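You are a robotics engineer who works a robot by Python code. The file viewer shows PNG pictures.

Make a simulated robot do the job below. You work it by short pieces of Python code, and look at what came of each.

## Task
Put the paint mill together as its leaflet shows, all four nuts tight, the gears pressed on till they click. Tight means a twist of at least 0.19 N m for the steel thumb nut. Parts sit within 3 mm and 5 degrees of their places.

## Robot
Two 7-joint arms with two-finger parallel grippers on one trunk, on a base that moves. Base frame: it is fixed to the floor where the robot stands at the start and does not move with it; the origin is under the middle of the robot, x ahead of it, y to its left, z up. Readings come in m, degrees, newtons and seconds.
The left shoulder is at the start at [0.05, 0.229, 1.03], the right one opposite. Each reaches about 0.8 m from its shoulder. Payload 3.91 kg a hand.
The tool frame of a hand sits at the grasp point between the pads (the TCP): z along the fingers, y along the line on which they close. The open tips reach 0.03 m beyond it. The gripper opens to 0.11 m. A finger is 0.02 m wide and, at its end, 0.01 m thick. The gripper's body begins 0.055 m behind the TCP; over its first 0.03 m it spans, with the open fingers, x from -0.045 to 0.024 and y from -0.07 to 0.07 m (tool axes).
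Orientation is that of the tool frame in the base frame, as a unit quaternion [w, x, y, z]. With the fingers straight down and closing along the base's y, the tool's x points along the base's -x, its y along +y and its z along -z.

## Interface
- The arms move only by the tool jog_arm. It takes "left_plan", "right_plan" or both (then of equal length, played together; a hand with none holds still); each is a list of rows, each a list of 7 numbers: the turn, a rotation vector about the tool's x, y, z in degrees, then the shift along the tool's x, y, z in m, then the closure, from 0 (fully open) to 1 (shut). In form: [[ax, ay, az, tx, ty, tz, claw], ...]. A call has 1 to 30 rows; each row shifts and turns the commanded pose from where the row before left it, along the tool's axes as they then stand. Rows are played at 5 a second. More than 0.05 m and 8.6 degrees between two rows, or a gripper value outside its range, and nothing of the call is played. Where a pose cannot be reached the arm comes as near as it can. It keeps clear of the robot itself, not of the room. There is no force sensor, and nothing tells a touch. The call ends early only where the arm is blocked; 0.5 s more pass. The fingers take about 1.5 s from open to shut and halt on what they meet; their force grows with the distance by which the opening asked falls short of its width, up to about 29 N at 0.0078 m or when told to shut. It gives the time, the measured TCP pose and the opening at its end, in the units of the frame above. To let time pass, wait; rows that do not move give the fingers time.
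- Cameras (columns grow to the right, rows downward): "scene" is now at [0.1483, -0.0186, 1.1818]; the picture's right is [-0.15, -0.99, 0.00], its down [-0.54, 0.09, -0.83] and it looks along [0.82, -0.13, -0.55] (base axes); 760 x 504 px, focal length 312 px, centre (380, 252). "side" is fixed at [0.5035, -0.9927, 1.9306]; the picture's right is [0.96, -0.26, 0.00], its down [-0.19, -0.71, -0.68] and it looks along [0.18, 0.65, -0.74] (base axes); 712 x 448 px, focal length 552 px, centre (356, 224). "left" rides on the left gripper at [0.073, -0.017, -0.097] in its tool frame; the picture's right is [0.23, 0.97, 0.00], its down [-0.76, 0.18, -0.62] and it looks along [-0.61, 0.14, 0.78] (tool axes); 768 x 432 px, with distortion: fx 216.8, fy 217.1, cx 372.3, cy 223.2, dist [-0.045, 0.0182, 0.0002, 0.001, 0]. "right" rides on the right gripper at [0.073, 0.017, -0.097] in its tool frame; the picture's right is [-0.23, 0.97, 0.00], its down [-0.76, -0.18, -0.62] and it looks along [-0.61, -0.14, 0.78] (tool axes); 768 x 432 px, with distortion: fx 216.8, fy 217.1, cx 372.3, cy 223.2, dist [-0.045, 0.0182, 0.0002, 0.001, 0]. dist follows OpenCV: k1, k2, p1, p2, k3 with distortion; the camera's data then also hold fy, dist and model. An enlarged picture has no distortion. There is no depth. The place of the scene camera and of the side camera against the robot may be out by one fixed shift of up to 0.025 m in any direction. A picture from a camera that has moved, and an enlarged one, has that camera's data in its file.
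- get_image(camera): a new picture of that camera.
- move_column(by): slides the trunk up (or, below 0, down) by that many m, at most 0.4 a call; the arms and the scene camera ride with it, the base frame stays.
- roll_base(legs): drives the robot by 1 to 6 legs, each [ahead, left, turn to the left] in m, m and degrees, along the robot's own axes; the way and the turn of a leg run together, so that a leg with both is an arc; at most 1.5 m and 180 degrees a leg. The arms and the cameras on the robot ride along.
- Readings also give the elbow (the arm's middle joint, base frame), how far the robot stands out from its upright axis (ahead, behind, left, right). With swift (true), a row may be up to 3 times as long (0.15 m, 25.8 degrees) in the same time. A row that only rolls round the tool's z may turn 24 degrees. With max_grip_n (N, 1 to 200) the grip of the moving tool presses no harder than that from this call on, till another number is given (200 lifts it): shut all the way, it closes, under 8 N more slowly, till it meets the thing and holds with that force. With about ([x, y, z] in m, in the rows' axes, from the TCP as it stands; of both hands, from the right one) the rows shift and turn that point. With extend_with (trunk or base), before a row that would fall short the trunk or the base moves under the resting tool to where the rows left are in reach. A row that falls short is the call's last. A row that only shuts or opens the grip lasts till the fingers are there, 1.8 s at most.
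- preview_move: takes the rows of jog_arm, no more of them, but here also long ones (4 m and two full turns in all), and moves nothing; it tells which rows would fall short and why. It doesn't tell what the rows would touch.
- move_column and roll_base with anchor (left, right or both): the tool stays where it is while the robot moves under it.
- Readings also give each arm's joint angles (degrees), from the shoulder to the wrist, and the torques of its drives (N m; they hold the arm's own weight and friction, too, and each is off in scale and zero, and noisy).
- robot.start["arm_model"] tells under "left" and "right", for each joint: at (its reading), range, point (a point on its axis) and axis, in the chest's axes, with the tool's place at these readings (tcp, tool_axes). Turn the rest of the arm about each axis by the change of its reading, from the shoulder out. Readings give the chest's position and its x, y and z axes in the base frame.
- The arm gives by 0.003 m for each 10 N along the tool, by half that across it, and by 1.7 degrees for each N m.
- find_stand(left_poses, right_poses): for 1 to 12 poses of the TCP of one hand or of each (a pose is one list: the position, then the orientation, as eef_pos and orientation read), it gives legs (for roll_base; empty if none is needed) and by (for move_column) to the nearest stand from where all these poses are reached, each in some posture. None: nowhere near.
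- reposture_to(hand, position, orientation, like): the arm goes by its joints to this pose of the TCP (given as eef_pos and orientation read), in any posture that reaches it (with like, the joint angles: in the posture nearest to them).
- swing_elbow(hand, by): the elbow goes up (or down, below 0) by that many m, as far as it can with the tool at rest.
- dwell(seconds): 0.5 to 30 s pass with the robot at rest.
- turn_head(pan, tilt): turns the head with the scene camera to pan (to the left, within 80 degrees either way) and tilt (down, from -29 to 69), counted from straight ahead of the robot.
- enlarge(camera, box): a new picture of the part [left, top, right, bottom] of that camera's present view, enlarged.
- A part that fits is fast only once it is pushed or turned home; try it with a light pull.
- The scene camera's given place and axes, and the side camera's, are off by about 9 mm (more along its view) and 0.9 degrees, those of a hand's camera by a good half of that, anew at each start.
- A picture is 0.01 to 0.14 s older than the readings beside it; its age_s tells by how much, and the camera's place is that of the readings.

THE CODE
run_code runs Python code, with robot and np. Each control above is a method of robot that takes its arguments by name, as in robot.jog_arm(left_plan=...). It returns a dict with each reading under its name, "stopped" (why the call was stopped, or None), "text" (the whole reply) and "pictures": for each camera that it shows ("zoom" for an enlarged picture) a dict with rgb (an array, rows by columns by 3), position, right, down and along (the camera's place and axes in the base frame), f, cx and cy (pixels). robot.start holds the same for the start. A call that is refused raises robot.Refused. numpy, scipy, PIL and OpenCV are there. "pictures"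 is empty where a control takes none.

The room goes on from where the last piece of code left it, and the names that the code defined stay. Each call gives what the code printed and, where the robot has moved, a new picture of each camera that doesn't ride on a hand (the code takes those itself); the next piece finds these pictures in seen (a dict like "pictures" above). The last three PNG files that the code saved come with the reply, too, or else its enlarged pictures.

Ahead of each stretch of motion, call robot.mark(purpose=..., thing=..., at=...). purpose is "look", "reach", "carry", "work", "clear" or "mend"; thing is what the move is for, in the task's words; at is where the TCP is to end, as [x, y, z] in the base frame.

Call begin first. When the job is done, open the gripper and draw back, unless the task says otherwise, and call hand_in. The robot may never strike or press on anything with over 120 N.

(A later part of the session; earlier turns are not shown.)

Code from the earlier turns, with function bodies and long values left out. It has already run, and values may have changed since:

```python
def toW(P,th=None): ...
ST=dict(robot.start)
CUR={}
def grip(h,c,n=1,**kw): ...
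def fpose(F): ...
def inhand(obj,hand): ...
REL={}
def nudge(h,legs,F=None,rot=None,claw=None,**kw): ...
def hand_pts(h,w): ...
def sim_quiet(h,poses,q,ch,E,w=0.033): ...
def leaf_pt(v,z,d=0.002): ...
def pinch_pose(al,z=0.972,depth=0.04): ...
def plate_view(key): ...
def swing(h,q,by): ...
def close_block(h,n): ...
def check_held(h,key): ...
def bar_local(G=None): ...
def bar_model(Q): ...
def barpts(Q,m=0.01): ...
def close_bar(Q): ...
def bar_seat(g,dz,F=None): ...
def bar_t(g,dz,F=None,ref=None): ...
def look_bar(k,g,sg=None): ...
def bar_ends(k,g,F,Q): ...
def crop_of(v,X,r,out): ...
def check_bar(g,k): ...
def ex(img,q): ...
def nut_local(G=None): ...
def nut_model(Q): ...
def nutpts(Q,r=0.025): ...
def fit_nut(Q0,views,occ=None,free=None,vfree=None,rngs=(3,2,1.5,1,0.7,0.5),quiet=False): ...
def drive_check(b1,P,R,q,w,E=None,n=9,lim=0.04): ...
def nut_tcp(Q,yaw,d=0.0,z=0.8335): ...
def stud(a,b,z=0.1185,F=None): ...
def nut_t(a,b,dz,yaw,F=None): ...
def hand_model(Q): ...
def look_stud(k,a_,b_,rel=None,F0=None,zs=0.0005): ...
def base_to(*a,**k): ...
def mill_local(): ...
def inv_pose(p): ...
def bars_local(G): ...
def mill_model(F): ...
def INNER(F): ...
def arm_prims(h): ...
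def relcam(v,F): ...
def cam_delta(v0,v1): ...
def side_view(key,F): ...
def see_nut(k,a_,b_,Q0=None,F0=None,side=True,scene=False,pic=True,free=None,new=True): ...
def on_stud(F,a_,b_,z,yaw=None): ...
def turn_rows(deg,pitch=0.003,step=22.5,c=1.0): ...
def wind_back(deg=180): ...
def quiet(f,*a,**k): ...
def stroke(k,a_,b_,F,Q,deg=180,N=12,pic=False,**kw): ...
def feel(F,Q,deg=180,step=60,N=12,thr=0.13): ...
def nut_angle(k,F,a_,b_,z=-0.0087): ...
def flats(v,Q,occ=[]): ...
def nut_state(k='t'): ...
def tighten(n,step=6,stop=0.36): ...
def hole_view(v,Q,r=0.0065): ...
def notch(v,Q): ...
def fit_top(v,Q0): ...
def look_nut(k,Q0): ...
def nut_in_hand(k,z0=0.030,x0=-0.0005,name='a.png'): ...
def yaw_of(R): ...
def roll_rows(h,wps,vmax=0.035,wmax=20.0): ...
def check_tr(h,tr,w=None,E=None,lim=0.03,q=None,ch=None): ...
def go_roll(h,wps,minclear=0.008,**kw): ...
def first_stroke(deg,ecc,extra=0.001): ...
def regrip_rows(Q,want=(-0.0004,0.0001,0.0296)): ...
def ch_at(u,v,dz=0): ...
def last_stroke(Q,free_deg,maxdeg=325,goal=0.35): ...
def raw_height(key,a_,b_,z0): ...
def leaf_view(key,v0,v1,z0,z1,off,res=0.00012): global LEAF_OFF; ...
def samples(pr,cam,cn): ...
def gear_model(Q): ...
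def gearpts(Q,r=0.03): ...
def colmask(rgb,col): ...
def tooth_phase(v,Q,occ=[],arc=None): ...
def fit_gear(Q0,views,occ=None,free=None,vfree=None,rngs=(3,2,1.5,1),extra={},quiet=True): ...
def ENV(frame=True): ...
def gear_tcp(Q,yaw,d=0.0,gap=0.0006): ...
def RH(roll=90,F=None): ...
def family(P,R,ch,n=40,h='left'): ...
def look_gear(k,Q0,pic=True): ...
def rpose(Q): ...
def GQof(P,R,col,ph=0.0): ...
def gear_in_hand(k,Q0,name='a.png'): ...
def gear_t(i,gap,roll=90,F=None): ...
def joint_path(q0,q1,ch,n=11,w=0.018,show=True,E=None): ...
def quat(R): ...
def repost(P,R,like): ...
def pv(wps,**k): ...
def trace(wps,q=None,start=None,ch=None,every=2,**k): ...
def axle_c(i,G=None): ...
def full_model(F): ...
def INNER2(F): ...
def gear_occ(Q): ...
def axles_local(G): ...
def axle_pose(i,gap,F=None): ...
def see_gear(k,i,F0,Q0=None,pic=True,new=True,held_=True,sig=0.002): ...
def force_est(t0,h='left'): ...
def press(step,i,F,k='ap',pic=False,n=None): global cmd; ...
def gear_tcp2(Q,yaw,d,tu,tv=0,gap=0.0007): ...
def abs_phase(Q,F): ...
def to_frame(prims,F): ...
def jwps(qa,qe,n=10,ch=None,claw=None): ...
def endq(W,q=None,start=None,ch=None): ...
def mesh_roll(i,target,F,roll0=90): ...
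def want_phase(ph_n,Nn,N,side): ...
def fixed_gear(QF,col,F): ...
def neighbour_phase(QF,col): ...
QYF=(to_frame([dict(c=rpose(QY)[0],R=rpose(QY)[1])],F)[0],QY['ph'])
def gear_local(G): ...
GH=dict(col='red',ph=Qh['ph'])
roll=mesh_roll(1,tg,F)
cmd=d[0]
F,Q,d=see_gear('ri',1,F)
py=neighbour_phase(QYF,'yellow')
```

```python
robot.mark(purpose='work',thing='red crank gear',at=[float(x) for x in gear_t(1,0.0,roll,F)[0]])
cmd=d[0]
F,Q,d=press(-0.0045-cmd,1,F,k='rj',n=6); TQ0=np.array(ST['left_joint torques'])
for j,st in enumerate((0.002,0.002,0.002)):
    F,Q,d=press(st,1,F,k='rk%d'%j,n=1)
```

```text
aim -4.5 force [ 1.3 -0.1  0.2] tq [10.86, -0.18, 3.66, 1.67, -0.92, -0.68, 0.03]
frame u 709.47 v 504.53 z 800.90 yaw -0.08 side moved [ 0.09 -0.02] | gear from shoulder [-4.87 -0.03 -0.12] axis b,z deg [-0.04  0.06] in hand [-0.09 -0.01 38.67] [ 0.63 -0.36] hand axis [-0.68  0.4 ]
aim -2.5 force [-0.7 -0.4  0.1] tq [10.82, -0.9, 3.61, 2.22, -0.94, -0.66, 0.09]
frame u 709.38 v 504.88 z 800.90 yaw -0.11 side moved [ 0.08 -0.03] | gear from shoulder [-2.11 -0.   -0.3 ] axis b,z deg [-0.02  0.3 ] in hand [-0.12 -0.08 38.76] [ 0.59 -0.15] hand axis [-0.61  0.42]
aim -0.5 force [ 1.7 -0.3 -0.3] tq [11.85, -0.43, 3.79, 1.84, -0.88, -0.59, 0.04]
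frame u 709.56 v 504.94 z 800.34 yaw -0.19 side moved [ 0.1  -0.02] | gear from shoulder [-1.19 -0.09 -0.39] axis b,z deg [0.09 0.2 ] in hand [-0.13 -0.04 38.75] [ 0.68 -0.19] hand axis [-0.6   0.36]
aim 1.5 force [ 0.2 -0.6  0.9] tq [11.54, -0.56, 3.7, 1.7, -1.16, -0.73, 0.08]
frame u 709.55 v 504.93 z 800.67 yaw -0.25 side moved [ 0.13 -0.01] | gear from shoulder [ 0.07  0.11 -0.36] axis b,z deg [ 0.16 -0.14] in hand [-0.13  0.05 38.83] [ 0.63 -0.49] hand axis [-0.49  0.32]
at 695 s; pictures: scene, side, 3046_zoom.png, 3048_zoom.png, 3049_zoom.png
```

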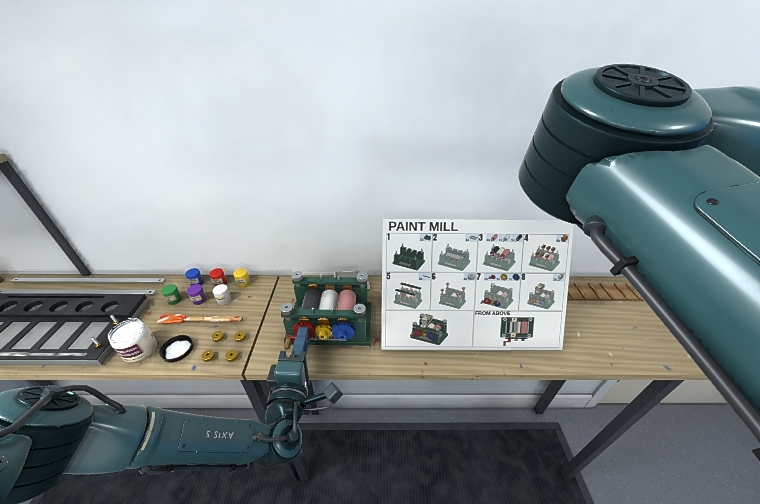

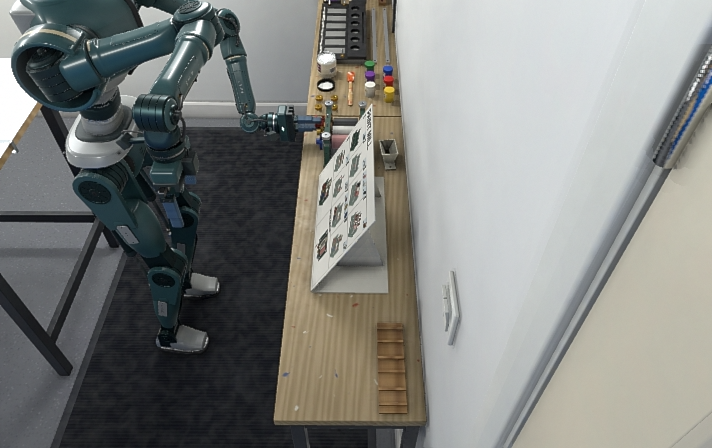

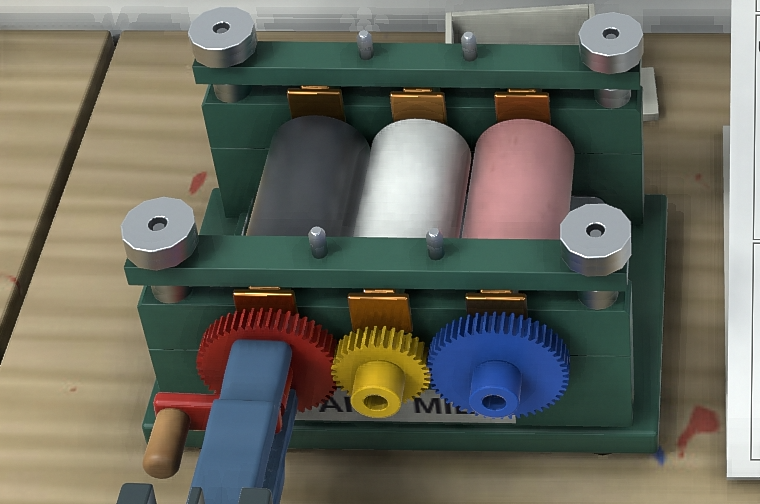

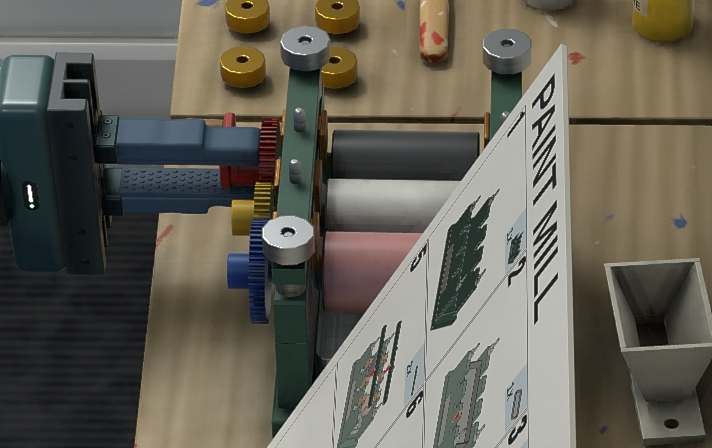

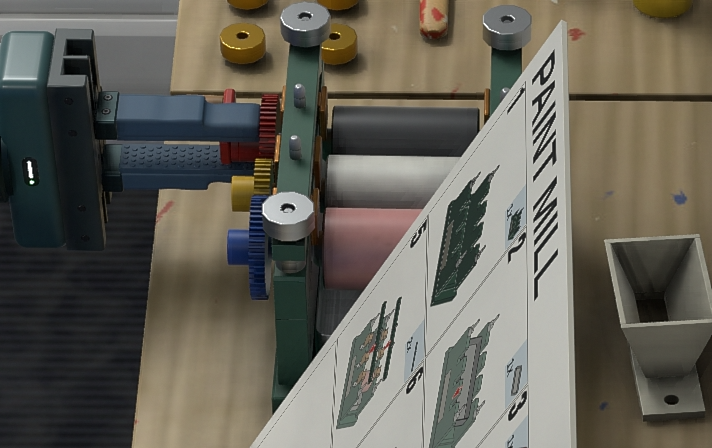

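```python
F,Q,d=press(0.013-cmd,1,F,k='rl',n=5)
F,Q,d=press(0.004,1,F,k='rm',n=2,pic=True)
```

```text
aim 13.0 force [23.9 -2.6 -4.4] tq [18.43, -0.68, 7.47, -2.34, -0.69, 0.45, 0.15]
frame u 710.07 v 504.26 z 799.79 yaw -0.27 side moved [ 0.13 -0.02] | gear from shoulder [ 0.25  0.14 -0.26] axis b,z deg [0.18 0.11] in hand [-0.14 -0.05 38.8 ] [ 0.68 -0.18] hand axis [-0.51  0.26]
aim 17.0 force [32.5 -3.6 -7.3] tq [20.96, -0.63, 8.42, -3.17, -0.38, 1.07, 0.0]
frame u 710.19 v 504.13 z 799.49 yaw -0.30 side moved [ 0.14 -0.03] | gear from shoulder [ 0.24  0.11 -0.29] axis b,z deg [0.21 0.04] in hand [-0.12 -0.02 38.73] [ 0.69 -0.21] hand axis [-0.49  0.21]
at 697 s; pictures: scene, side, a.png
```

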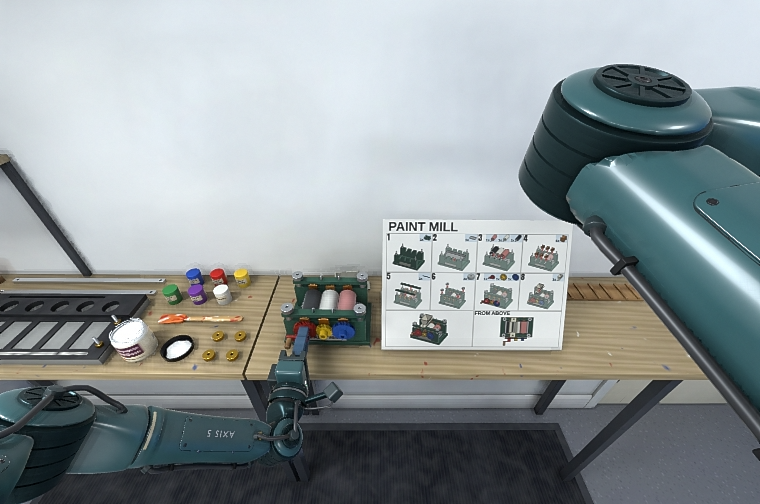

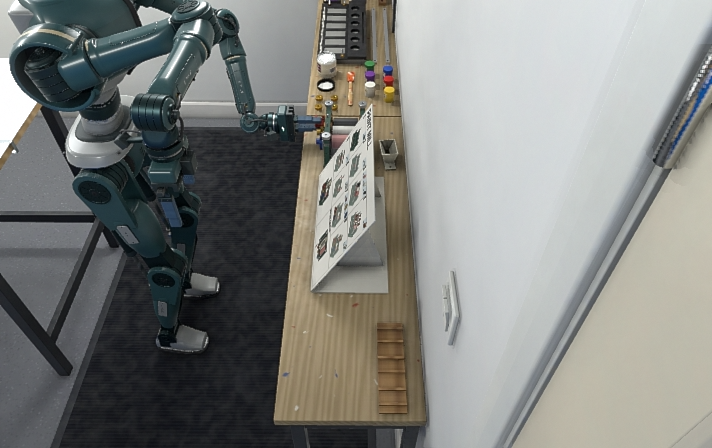

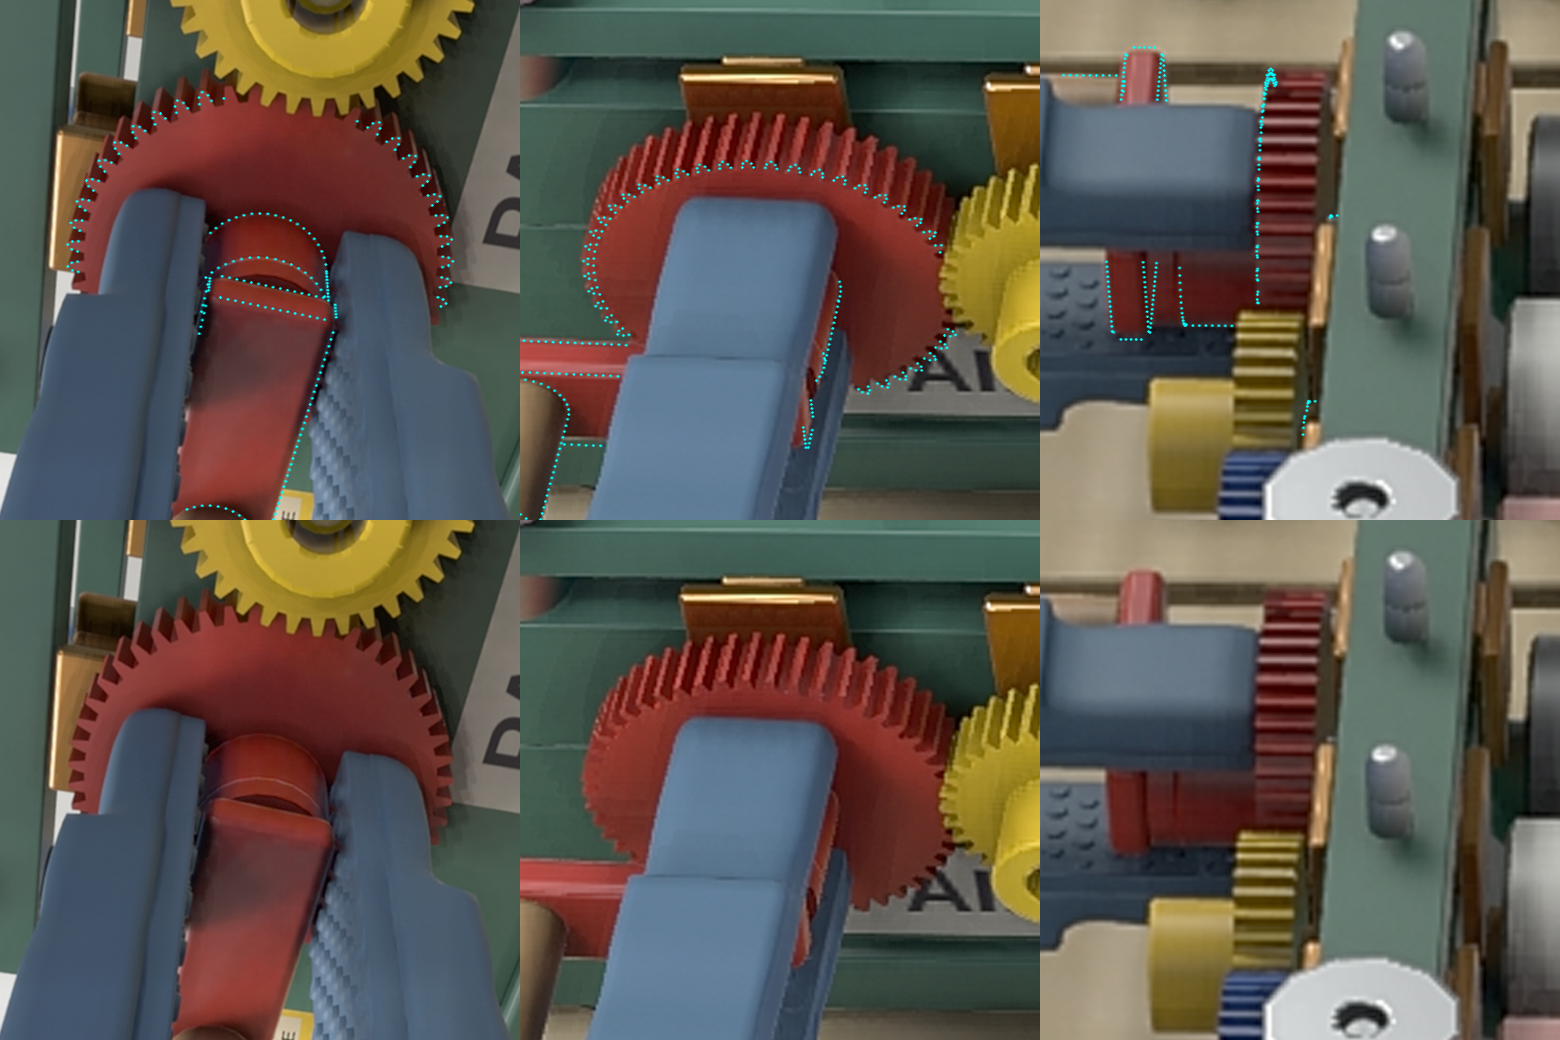

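```python
F,Q,d=press(0.0035,1,F,k='rn',n=2)
F,Q,d=press(-0.001-cmd,1,F,k='ro',n=8)
if d[0]>-0.0014:
    F,Q,d=press(-0.0012,1,F,k='rp',n=2,pic=True)
```

```text
aim 20.5 force [39.2 -4.6 -8.6] tq [22.89, -0.92, 9.07, -4.86, -0.38, 1.45, 0.11]
frame u 710.60 v 504.12 z 799.82 yaw -0.29 side moved [ 0.16 -0.02] | gear from shoulder [ 0.26  0.08 -0.31] axis b,z deg [ 0.15 -0.  ] in hand [-0.14 -0.01 38.76] [ 0.61 -0.27] hand axis [-0.47  0.24]
aim -1.0 force [-1.8 -0.4  1.1] tq [10.3, -0.08, 3.78, 2.03, -1.2, -0.79, 0.06]
frame u 708.67 v 504.94 z 801.84 yaw -0.24 side moved [0.15 0.01] | gear from shoulder [ 0.18  0.05 -0.3 ] axis b,z deg [ 0.15 -0.03] in hand [-0.21 -0.02 38.83] [ 0.63 -0.38] hand axis [-0.49  0.32]
aim -2.2 force [-4.   0.1  1.2] tq [9.44, -0.94, 3.38, 2.07, -1.08, -0.92, 0.05]
frame u 708.66 v 504.47 z 801.02 yaw -0.30 side moved [ 0.1  -0.02] | gear from shoulder [-0.93  0.19 -0.29] axis b,z deg [0.14 0.09] in hand [-0.16 -0.01 38.82] [ 0.66 -0.22] hand axis [-0.53  0.27]
at 700 s; pictures: scene, side, a.png
```

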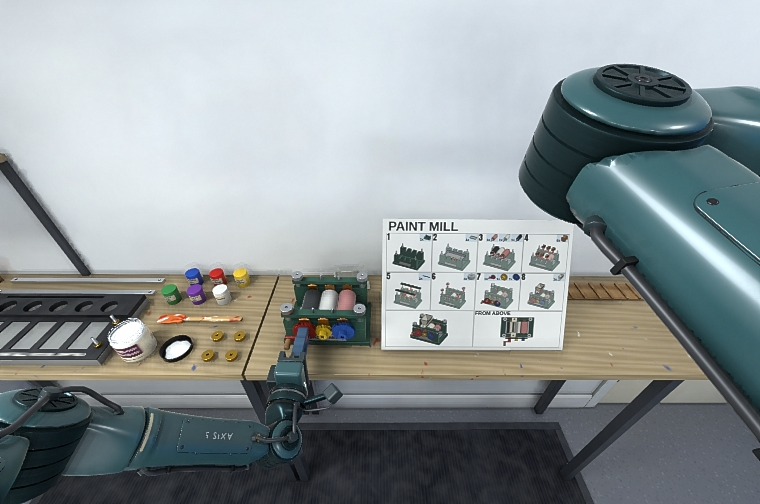

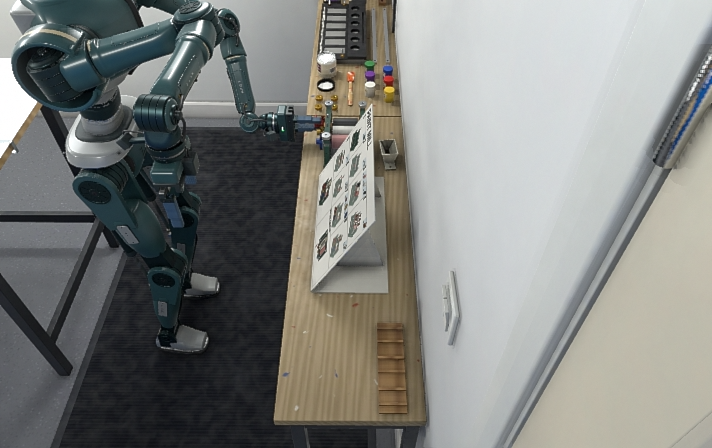

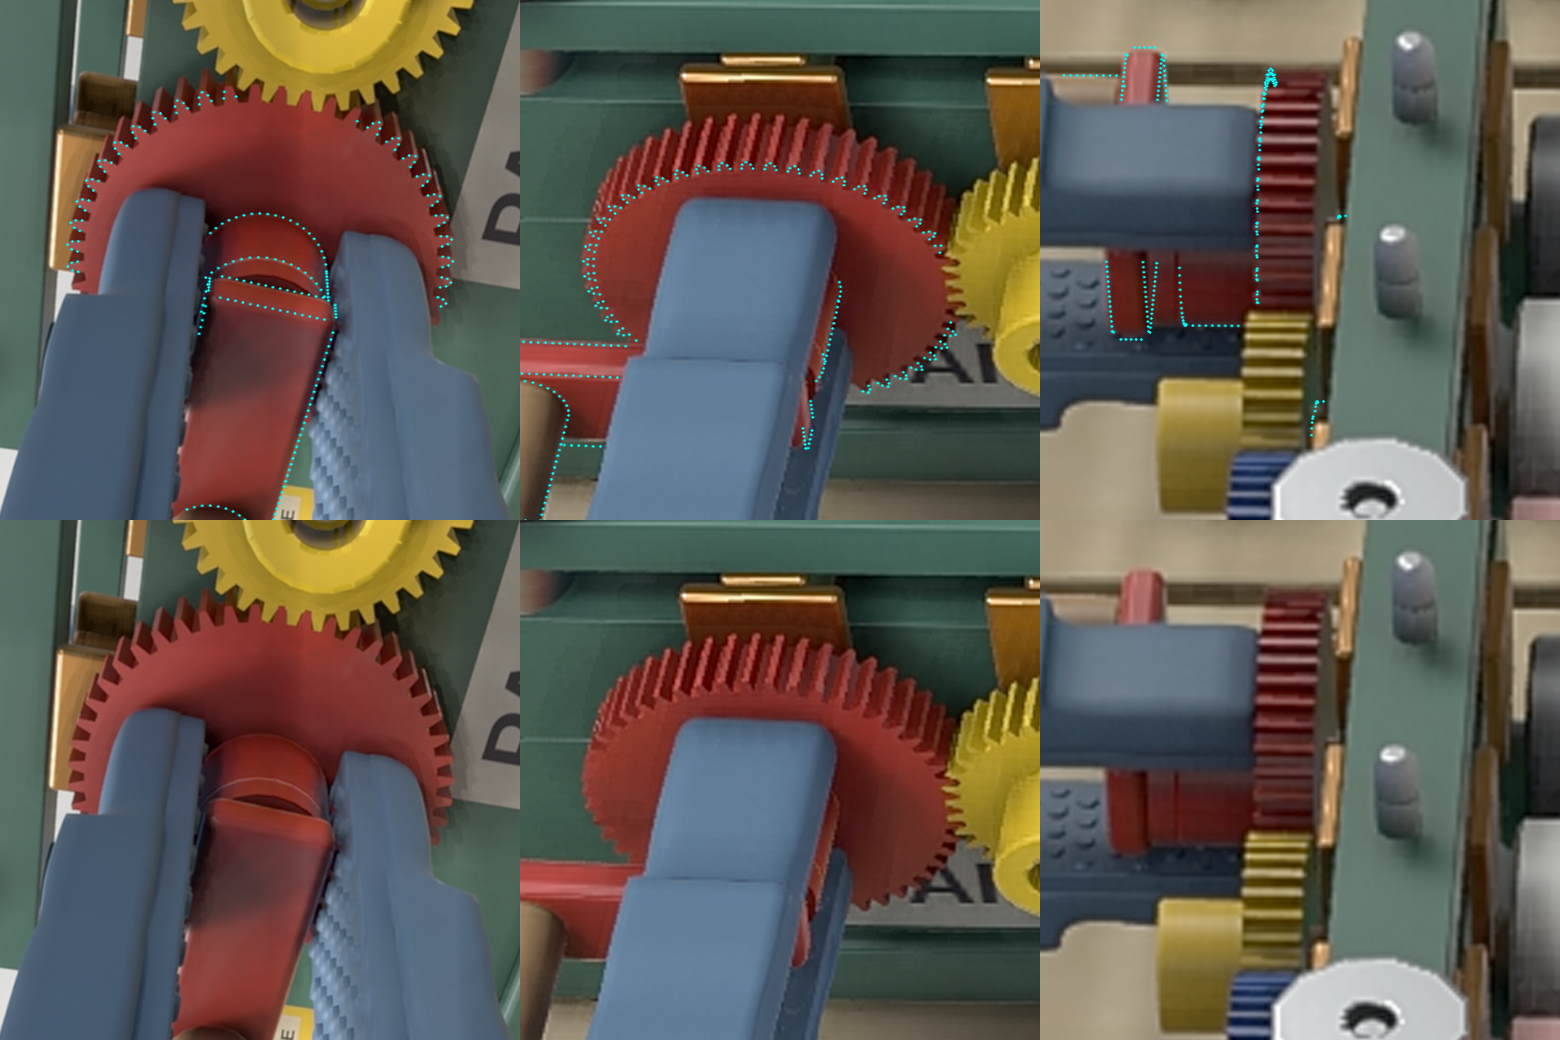

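```python
for j in range(4):
    F,Q,d=press(-0.0011,1,F,k='rq%d'%j,n=2,pic=False)
    if d[0]<-0.0016: break
F,Q,d=see_gear('rq%d'%j,1,F,new=False)
```

```text
aim -3.3 force [-5.1 -0.   0.8] tq [9.02, 0.15, 2.85, 2.72, -1.1, -0.79, 0.08]
frame u 708.64 v 504.26 z 801.18 yaw -0.26 side moved [ 0.11 -0.02] | gear from shoulder [-0.94  0.18 -0.3 ] axis b,z deg [ 0.18 -0.03] in hand [-0.2  -0.   38.82] [ 0.69 -0.32] hand axis [-0.52  0.26]
aim -4.4 force [-8.4  1.6  1.7] tq [8.47, 0.86, 2.19, 2.93, -0.95, -1.19, 0.08]
frame u 708.82 v 504.23 z 801.42 yaw -0.24 side moved [ 0.1  -0.02] | gear from shoulder [-0.91  0.17 -0.31] axis b,z deg [0.05 0.12] in hand [-0.19 -0.04 38.8 ] [ 0.66 -0.19] hand axis [-0.62  0.28]
aim -5.5 force [ 0.1 -0.3 -0.1] tq [10.59, -0.36, 3.76, 1.5, -0.97, -0.62, 0.08]
frame u 709.42 v 504.64 z 800.55 yaw -0.20 side moved [ 0.11 -0.03] | gear from shoulder [-5.69  0.33 -0.43] axis b,z deg [0.34 0.04] in hand [-0.17  0.   38.7 ] [ 0.88 -0.41] hand axis [-0.56  0.4 ]
frame u 709.39 v 504.64 z 800.56 yaw -0.18 side moved [ 0.11 -0.03] | gear from shoulder [-5.68  0.33 -0.43] axis b,z deg [0.31 0.06] in hand [-0.16 -0.01 38.67] [ 0.87 -0.38] hand axis [-0.57  0.4 ]
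at 702 s; pictures: scene, side, a.png
```

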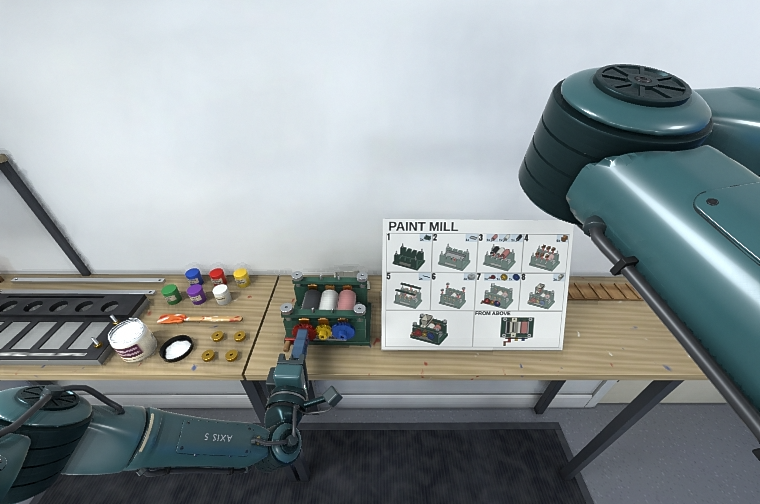

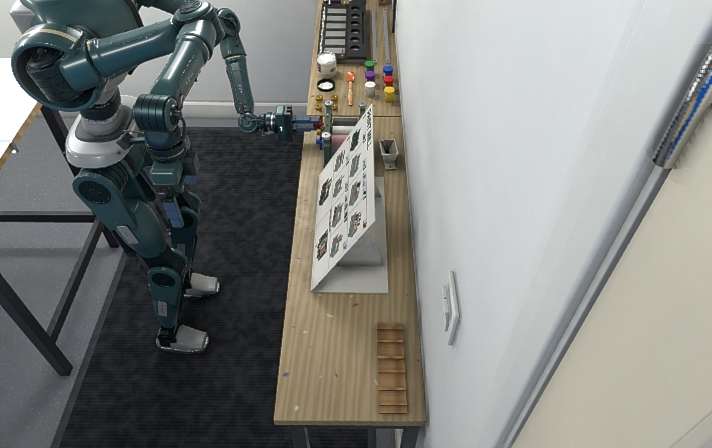

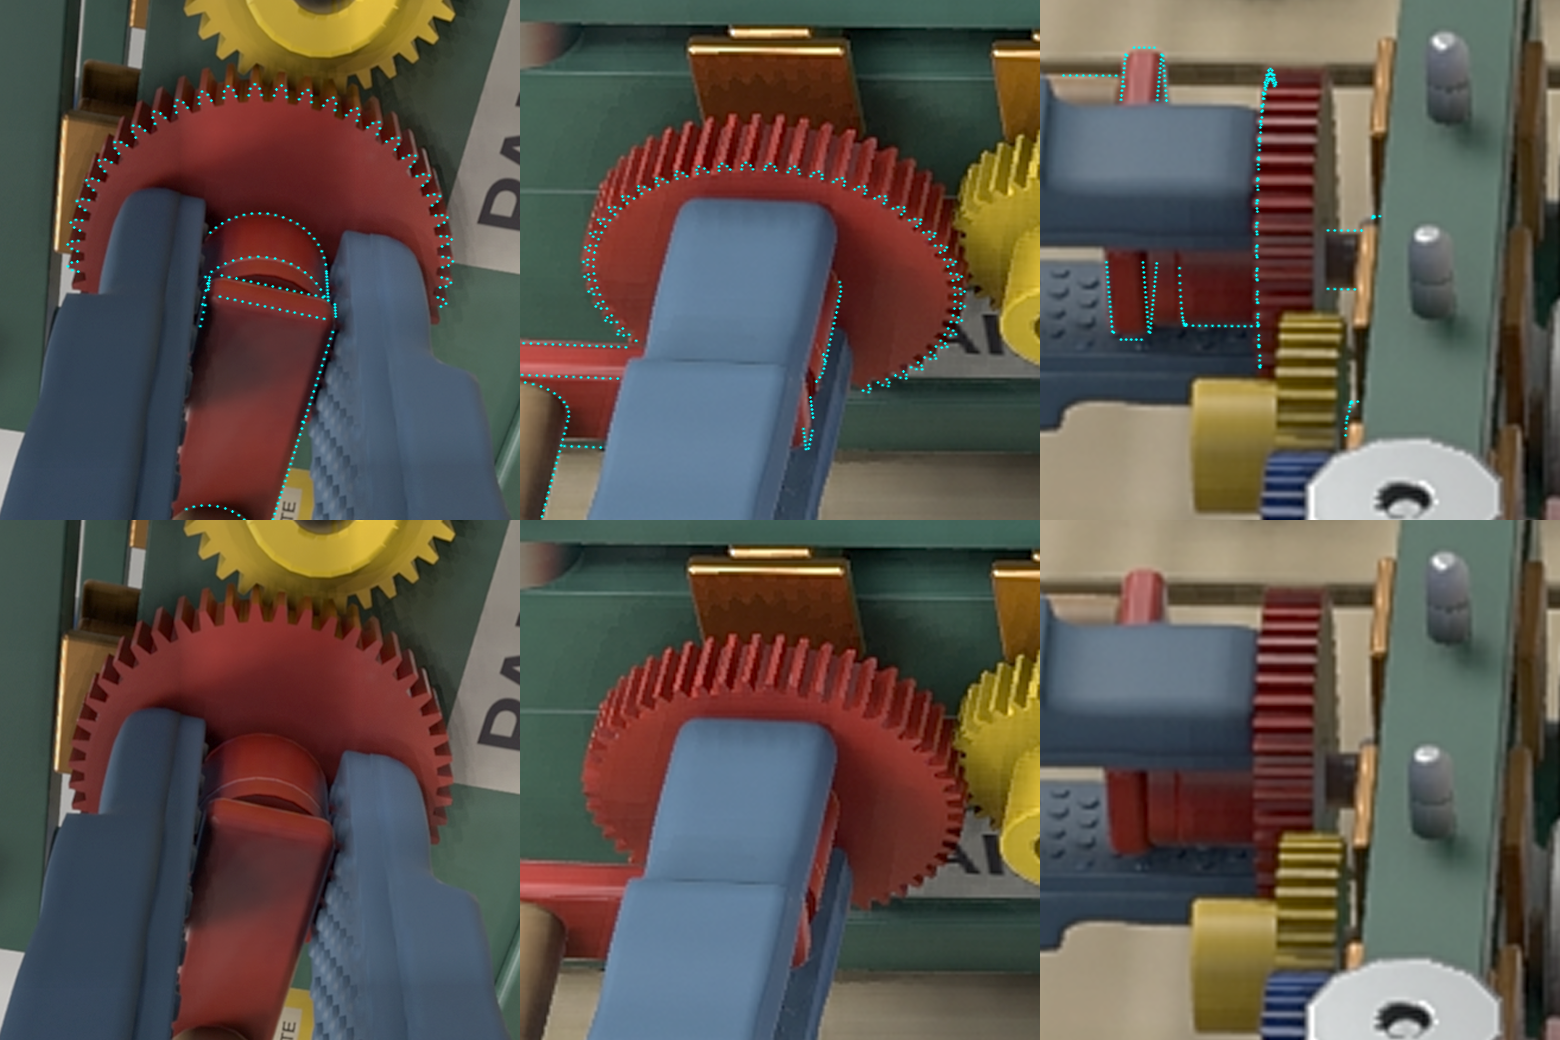

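```python
robot.mark(purpose='mend',thing='red crank gear',at=[float(x) for x in gear_t(1,0.018,roll,F)[0]])
nudge('left',[((-0.0182-d[0],-0.0002,0.0001),4)],F=F)
F,Q,d=see_gear('rr',1,F,pic=False); py=neighbour_phase(QYF,'yellow'); pr_=abs_phase(Q,F); print('tooth angle',pr_,'want',want_phase(py,34,50,-1))
if abs(d[1])<0.0007 and abs(d[2]+0.0002)<0.0007 and abs(pr_-want_phase(py,34,50,-1))<0.5:
    robot.mark(purpose='work',thing='red crank gear',at=[float(x) for x in gear_t(1,0.0,roll,F)[0]])
    cmd=d[0]; F,Q,d=press(0.0115-cmd,1,F,k='rs',n=14)
    if d[0]>-0.0002: F,Q,d=press(-0.0022-cmd,1,F,k='rt',n=6,pic=True)
```

```text
left B [0.5866 0.5471 0.8657] yaw 87.26 tu 0.77 tv 90.37 w 0.0171 q [48.7, 25.5, -115.3, 75.6, -49.1, -79.4, -136.6] elb [0.331 0.742 1.086] t 702.8
   tq [10.16, -0.2, 3.31, 1.7, -1.11, -0.76, 0.02]
   asked [-12.52  -0.2    0.1 ] joints say [-12.57   0.2    0.2 ]
frame u 709.52 v 505.09 z 800.59 yaw -0.21 side moved [ 0.1  -0.01] | gear from shoulder [-18.43  -0.25  -0.11] axis b,z deg [0.25 0.19] in hand [-0.1  -0.08 38.65] [ 0.8  -0.22] hand axis [-0.56  0.37]
tooth angle 2.980835200048786 want 2.9176653712315583
aim 11.5 force [22.1 -3.1 -4.1] tq [17.53, -0.88, 7.35, -1.92, -0.83, 0.49, 0.07]
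frame u 710.27 v 504.63 z 800.34 yaw -0.23 side moved [ 0.16 -0.02] | gear from shoulder [ 0.22 -0.06 -0.28] axis b,z deg [ 0.12 -0.01] in hand [-0.12 -0.05 38.73] [ 0.59 -0.21] hand axis [-0.48  0.18]
aim -2.2 force [-2.9 -1.9  2.1] tq [10.23, -1.6, 3.81, 2.56, -1.58, -0.74, 0.02]
frame u 708.76 v 504.75 z 800.79 yaw -0.25 side moved [ 0.09 -0.01] | gear from shoulder [-0.38 -0.01 -0.27] axis b,z deg [ 0.35 -0.03] in hand [-0.2  -0.   38.81] [ 0.68 -0.26] hand axis [-0.35  0.19]
at 707 s; pictures: scene, side, a.png
```

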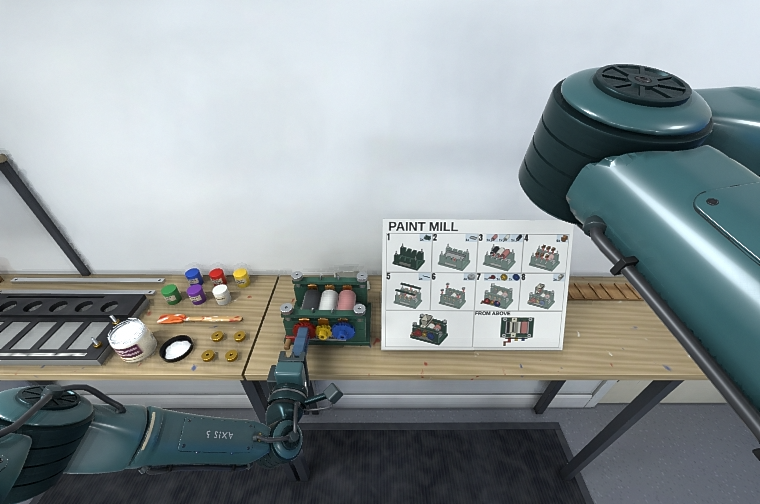

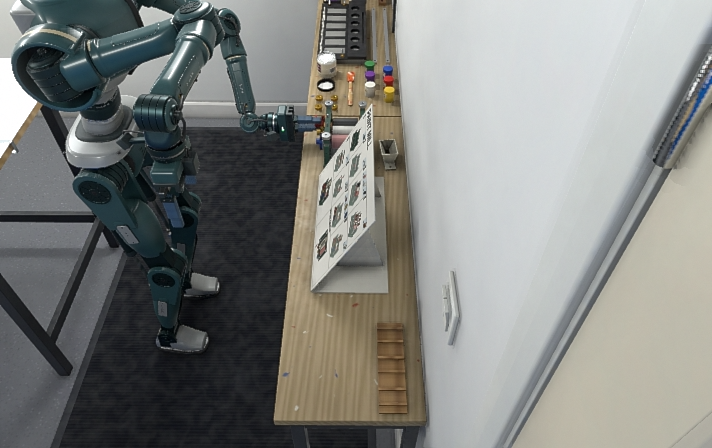

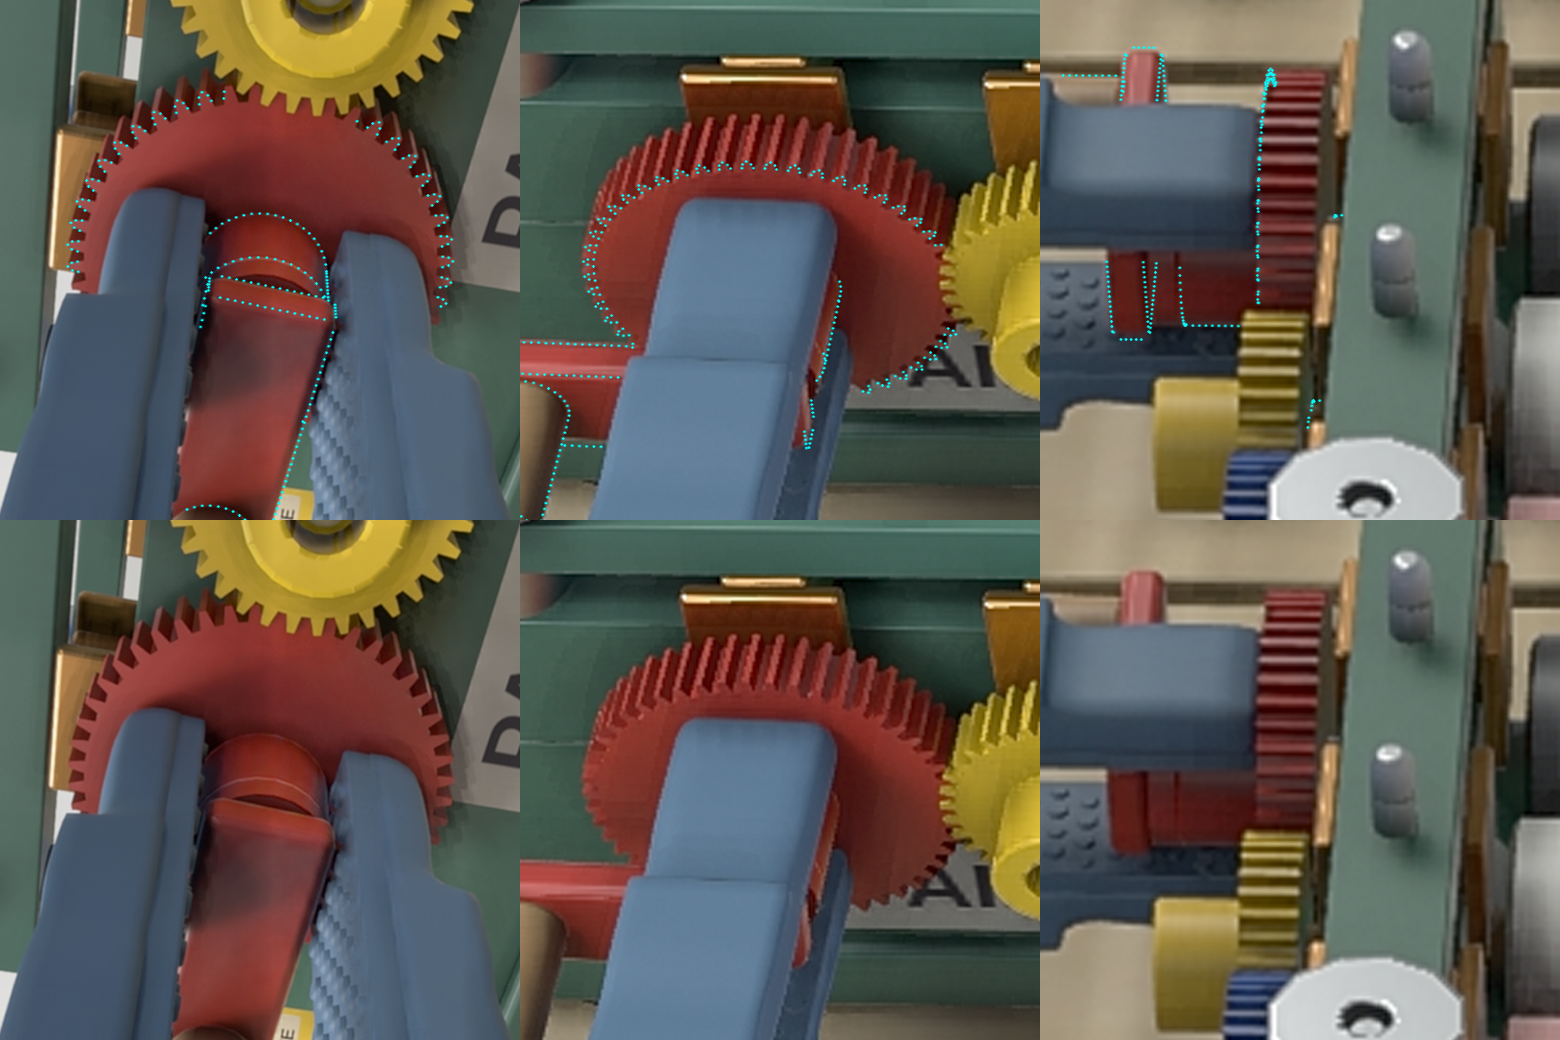

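```python
F,Q,d=press(-0.0012,1,F,k='ru',n=2,pic=True)
```

```text
aim -3.4 force [-5.1 -1.5  4.1] tq [10.81, -0.3, 3.45, 3.14, -1.9, -1.07, 0.06]
frame u 708.95 v 504.82 z 801.66 yaw -0.20 side moved [ 0.1  -0.02] | gear from shoulder [-0.83  0.03 -0.27] axis b,z deg [0.16 0.04] in hand [-0.22 -0.02 38.89] [ 0.62 -0.16] hand axis [-0.46  0.16]
at 708 s; pictures: scene, side, a.png
```

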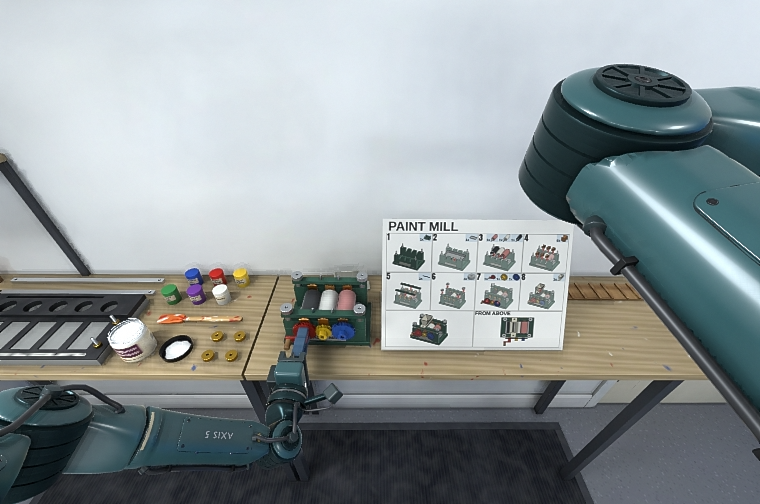

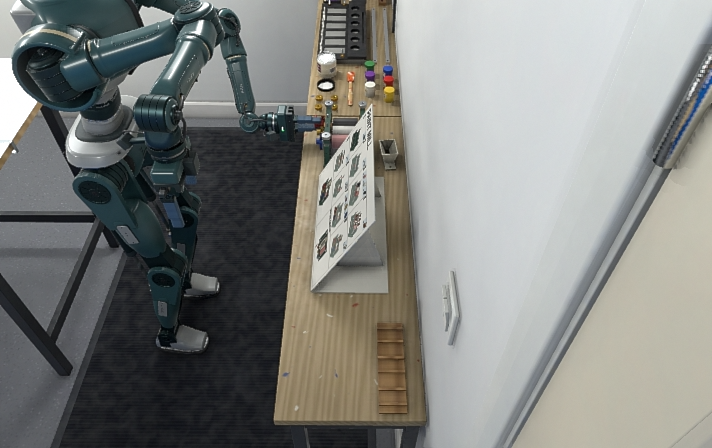

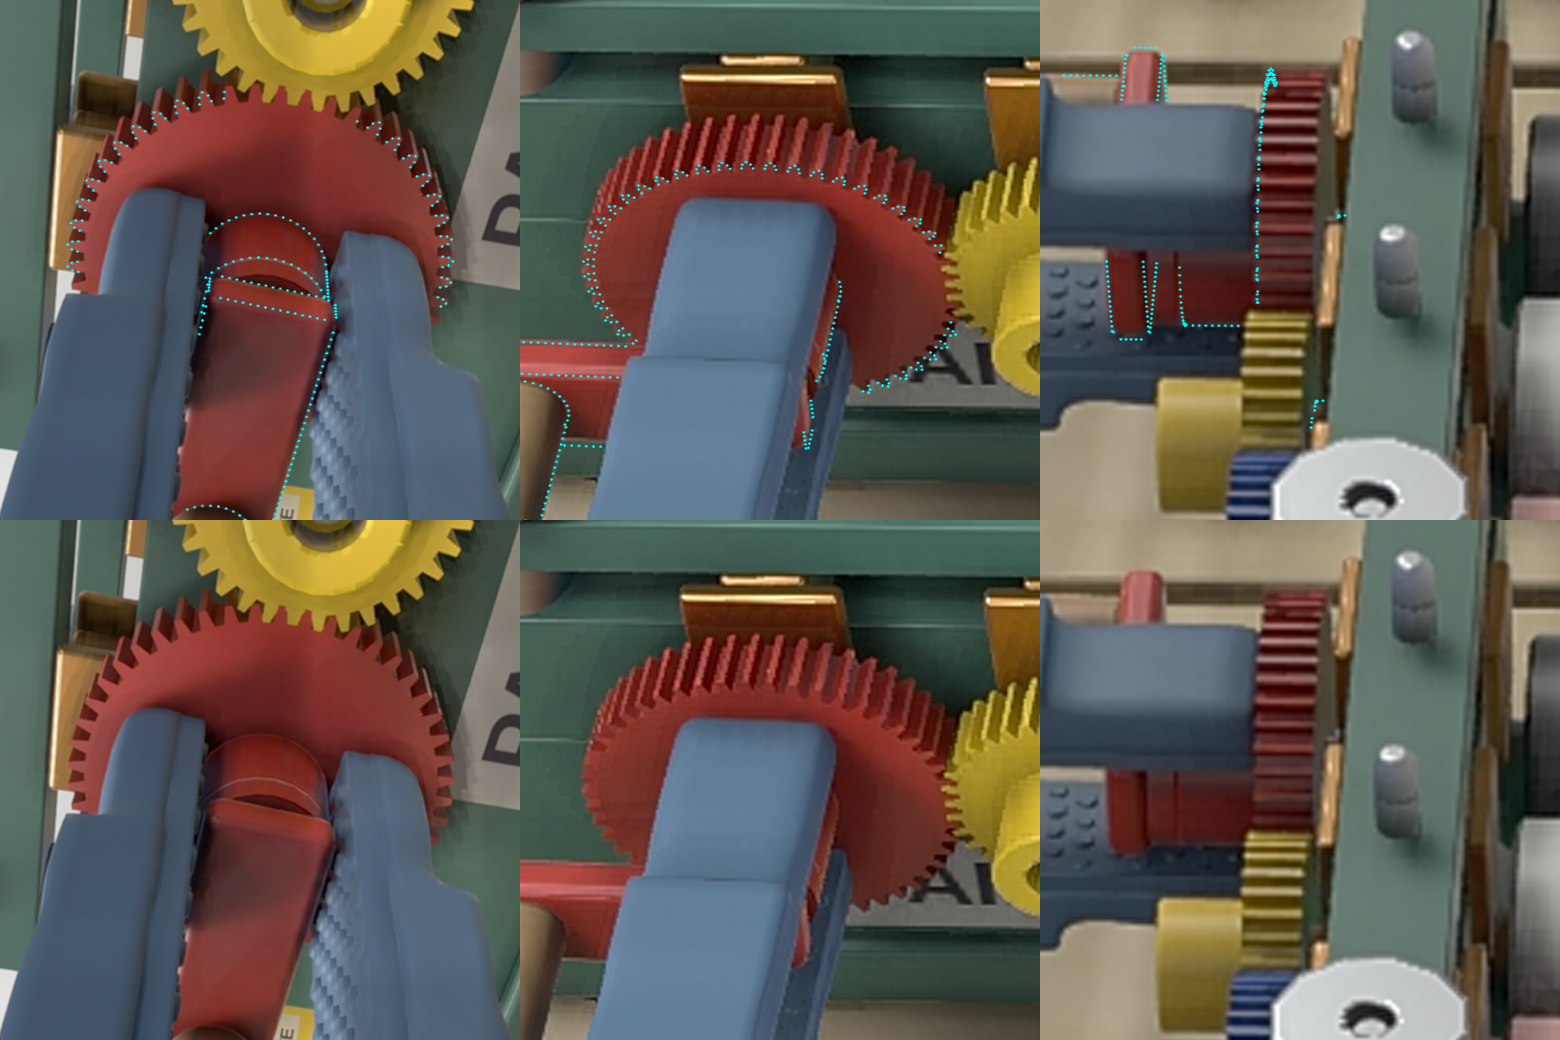

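```python
QR=dict(Q)
robot.mark(purpose='clear',thing='red crank gear',at=[float(x) for x in CUR['left'][0]+toW([-0.05,0,0])])
nudge('left',[((0.003,0,0),2)],F=F)
grip('left',0.64)
F,QR,d=see_gear('rv',1,F,Q0=QR); print('crank',fpose(F)[1].T@rpose(QR)[1][:,0])
```

```text
left B [0.6043 0.5469 0.8662] yaw 87.28 tu 0.70 tv 90.14 w 0.0171 q [49.3, 24.4, -114.2, 72.5, -48.6, -76.6, -135.9] elb [0.335 0.735 1.085] t 708.6
   tq [12.31, -0.73, 4.1, 1.15, -1.55, -1.03, 0.13]
   asked [3. 0. 0.] joints say [ 0.9   0.09 -0.59]
left B [0.6043 0.5468 0.8668] yaw 87.28 tu 0.70 tv 90.69 w 0.0397 q [49.2, 24.3, -114.2, 72.2, -49.0, -76.9, -135.6] elb [0.335 0.735 1.085] t 709.3
   tq [9.99, -0.72, 3.38, 1.27, -0.91, -0.52, 0.08]
frame u 709.36 v 504.55 z 800.57 yaw -0.24 side moved [ 0.14 -0.01] | gear from shoulder [-0.21  0.01 -0.37] axis b,z deg [ 0.25 -0.77] in hand [-0.    1.51 38.99] [ 0.65 -1.49] hand axis [-0.47  0.69]
crank [-0.0039  0.9992  0.0395]
at 709 s; pictures: scene, side, a.png
```

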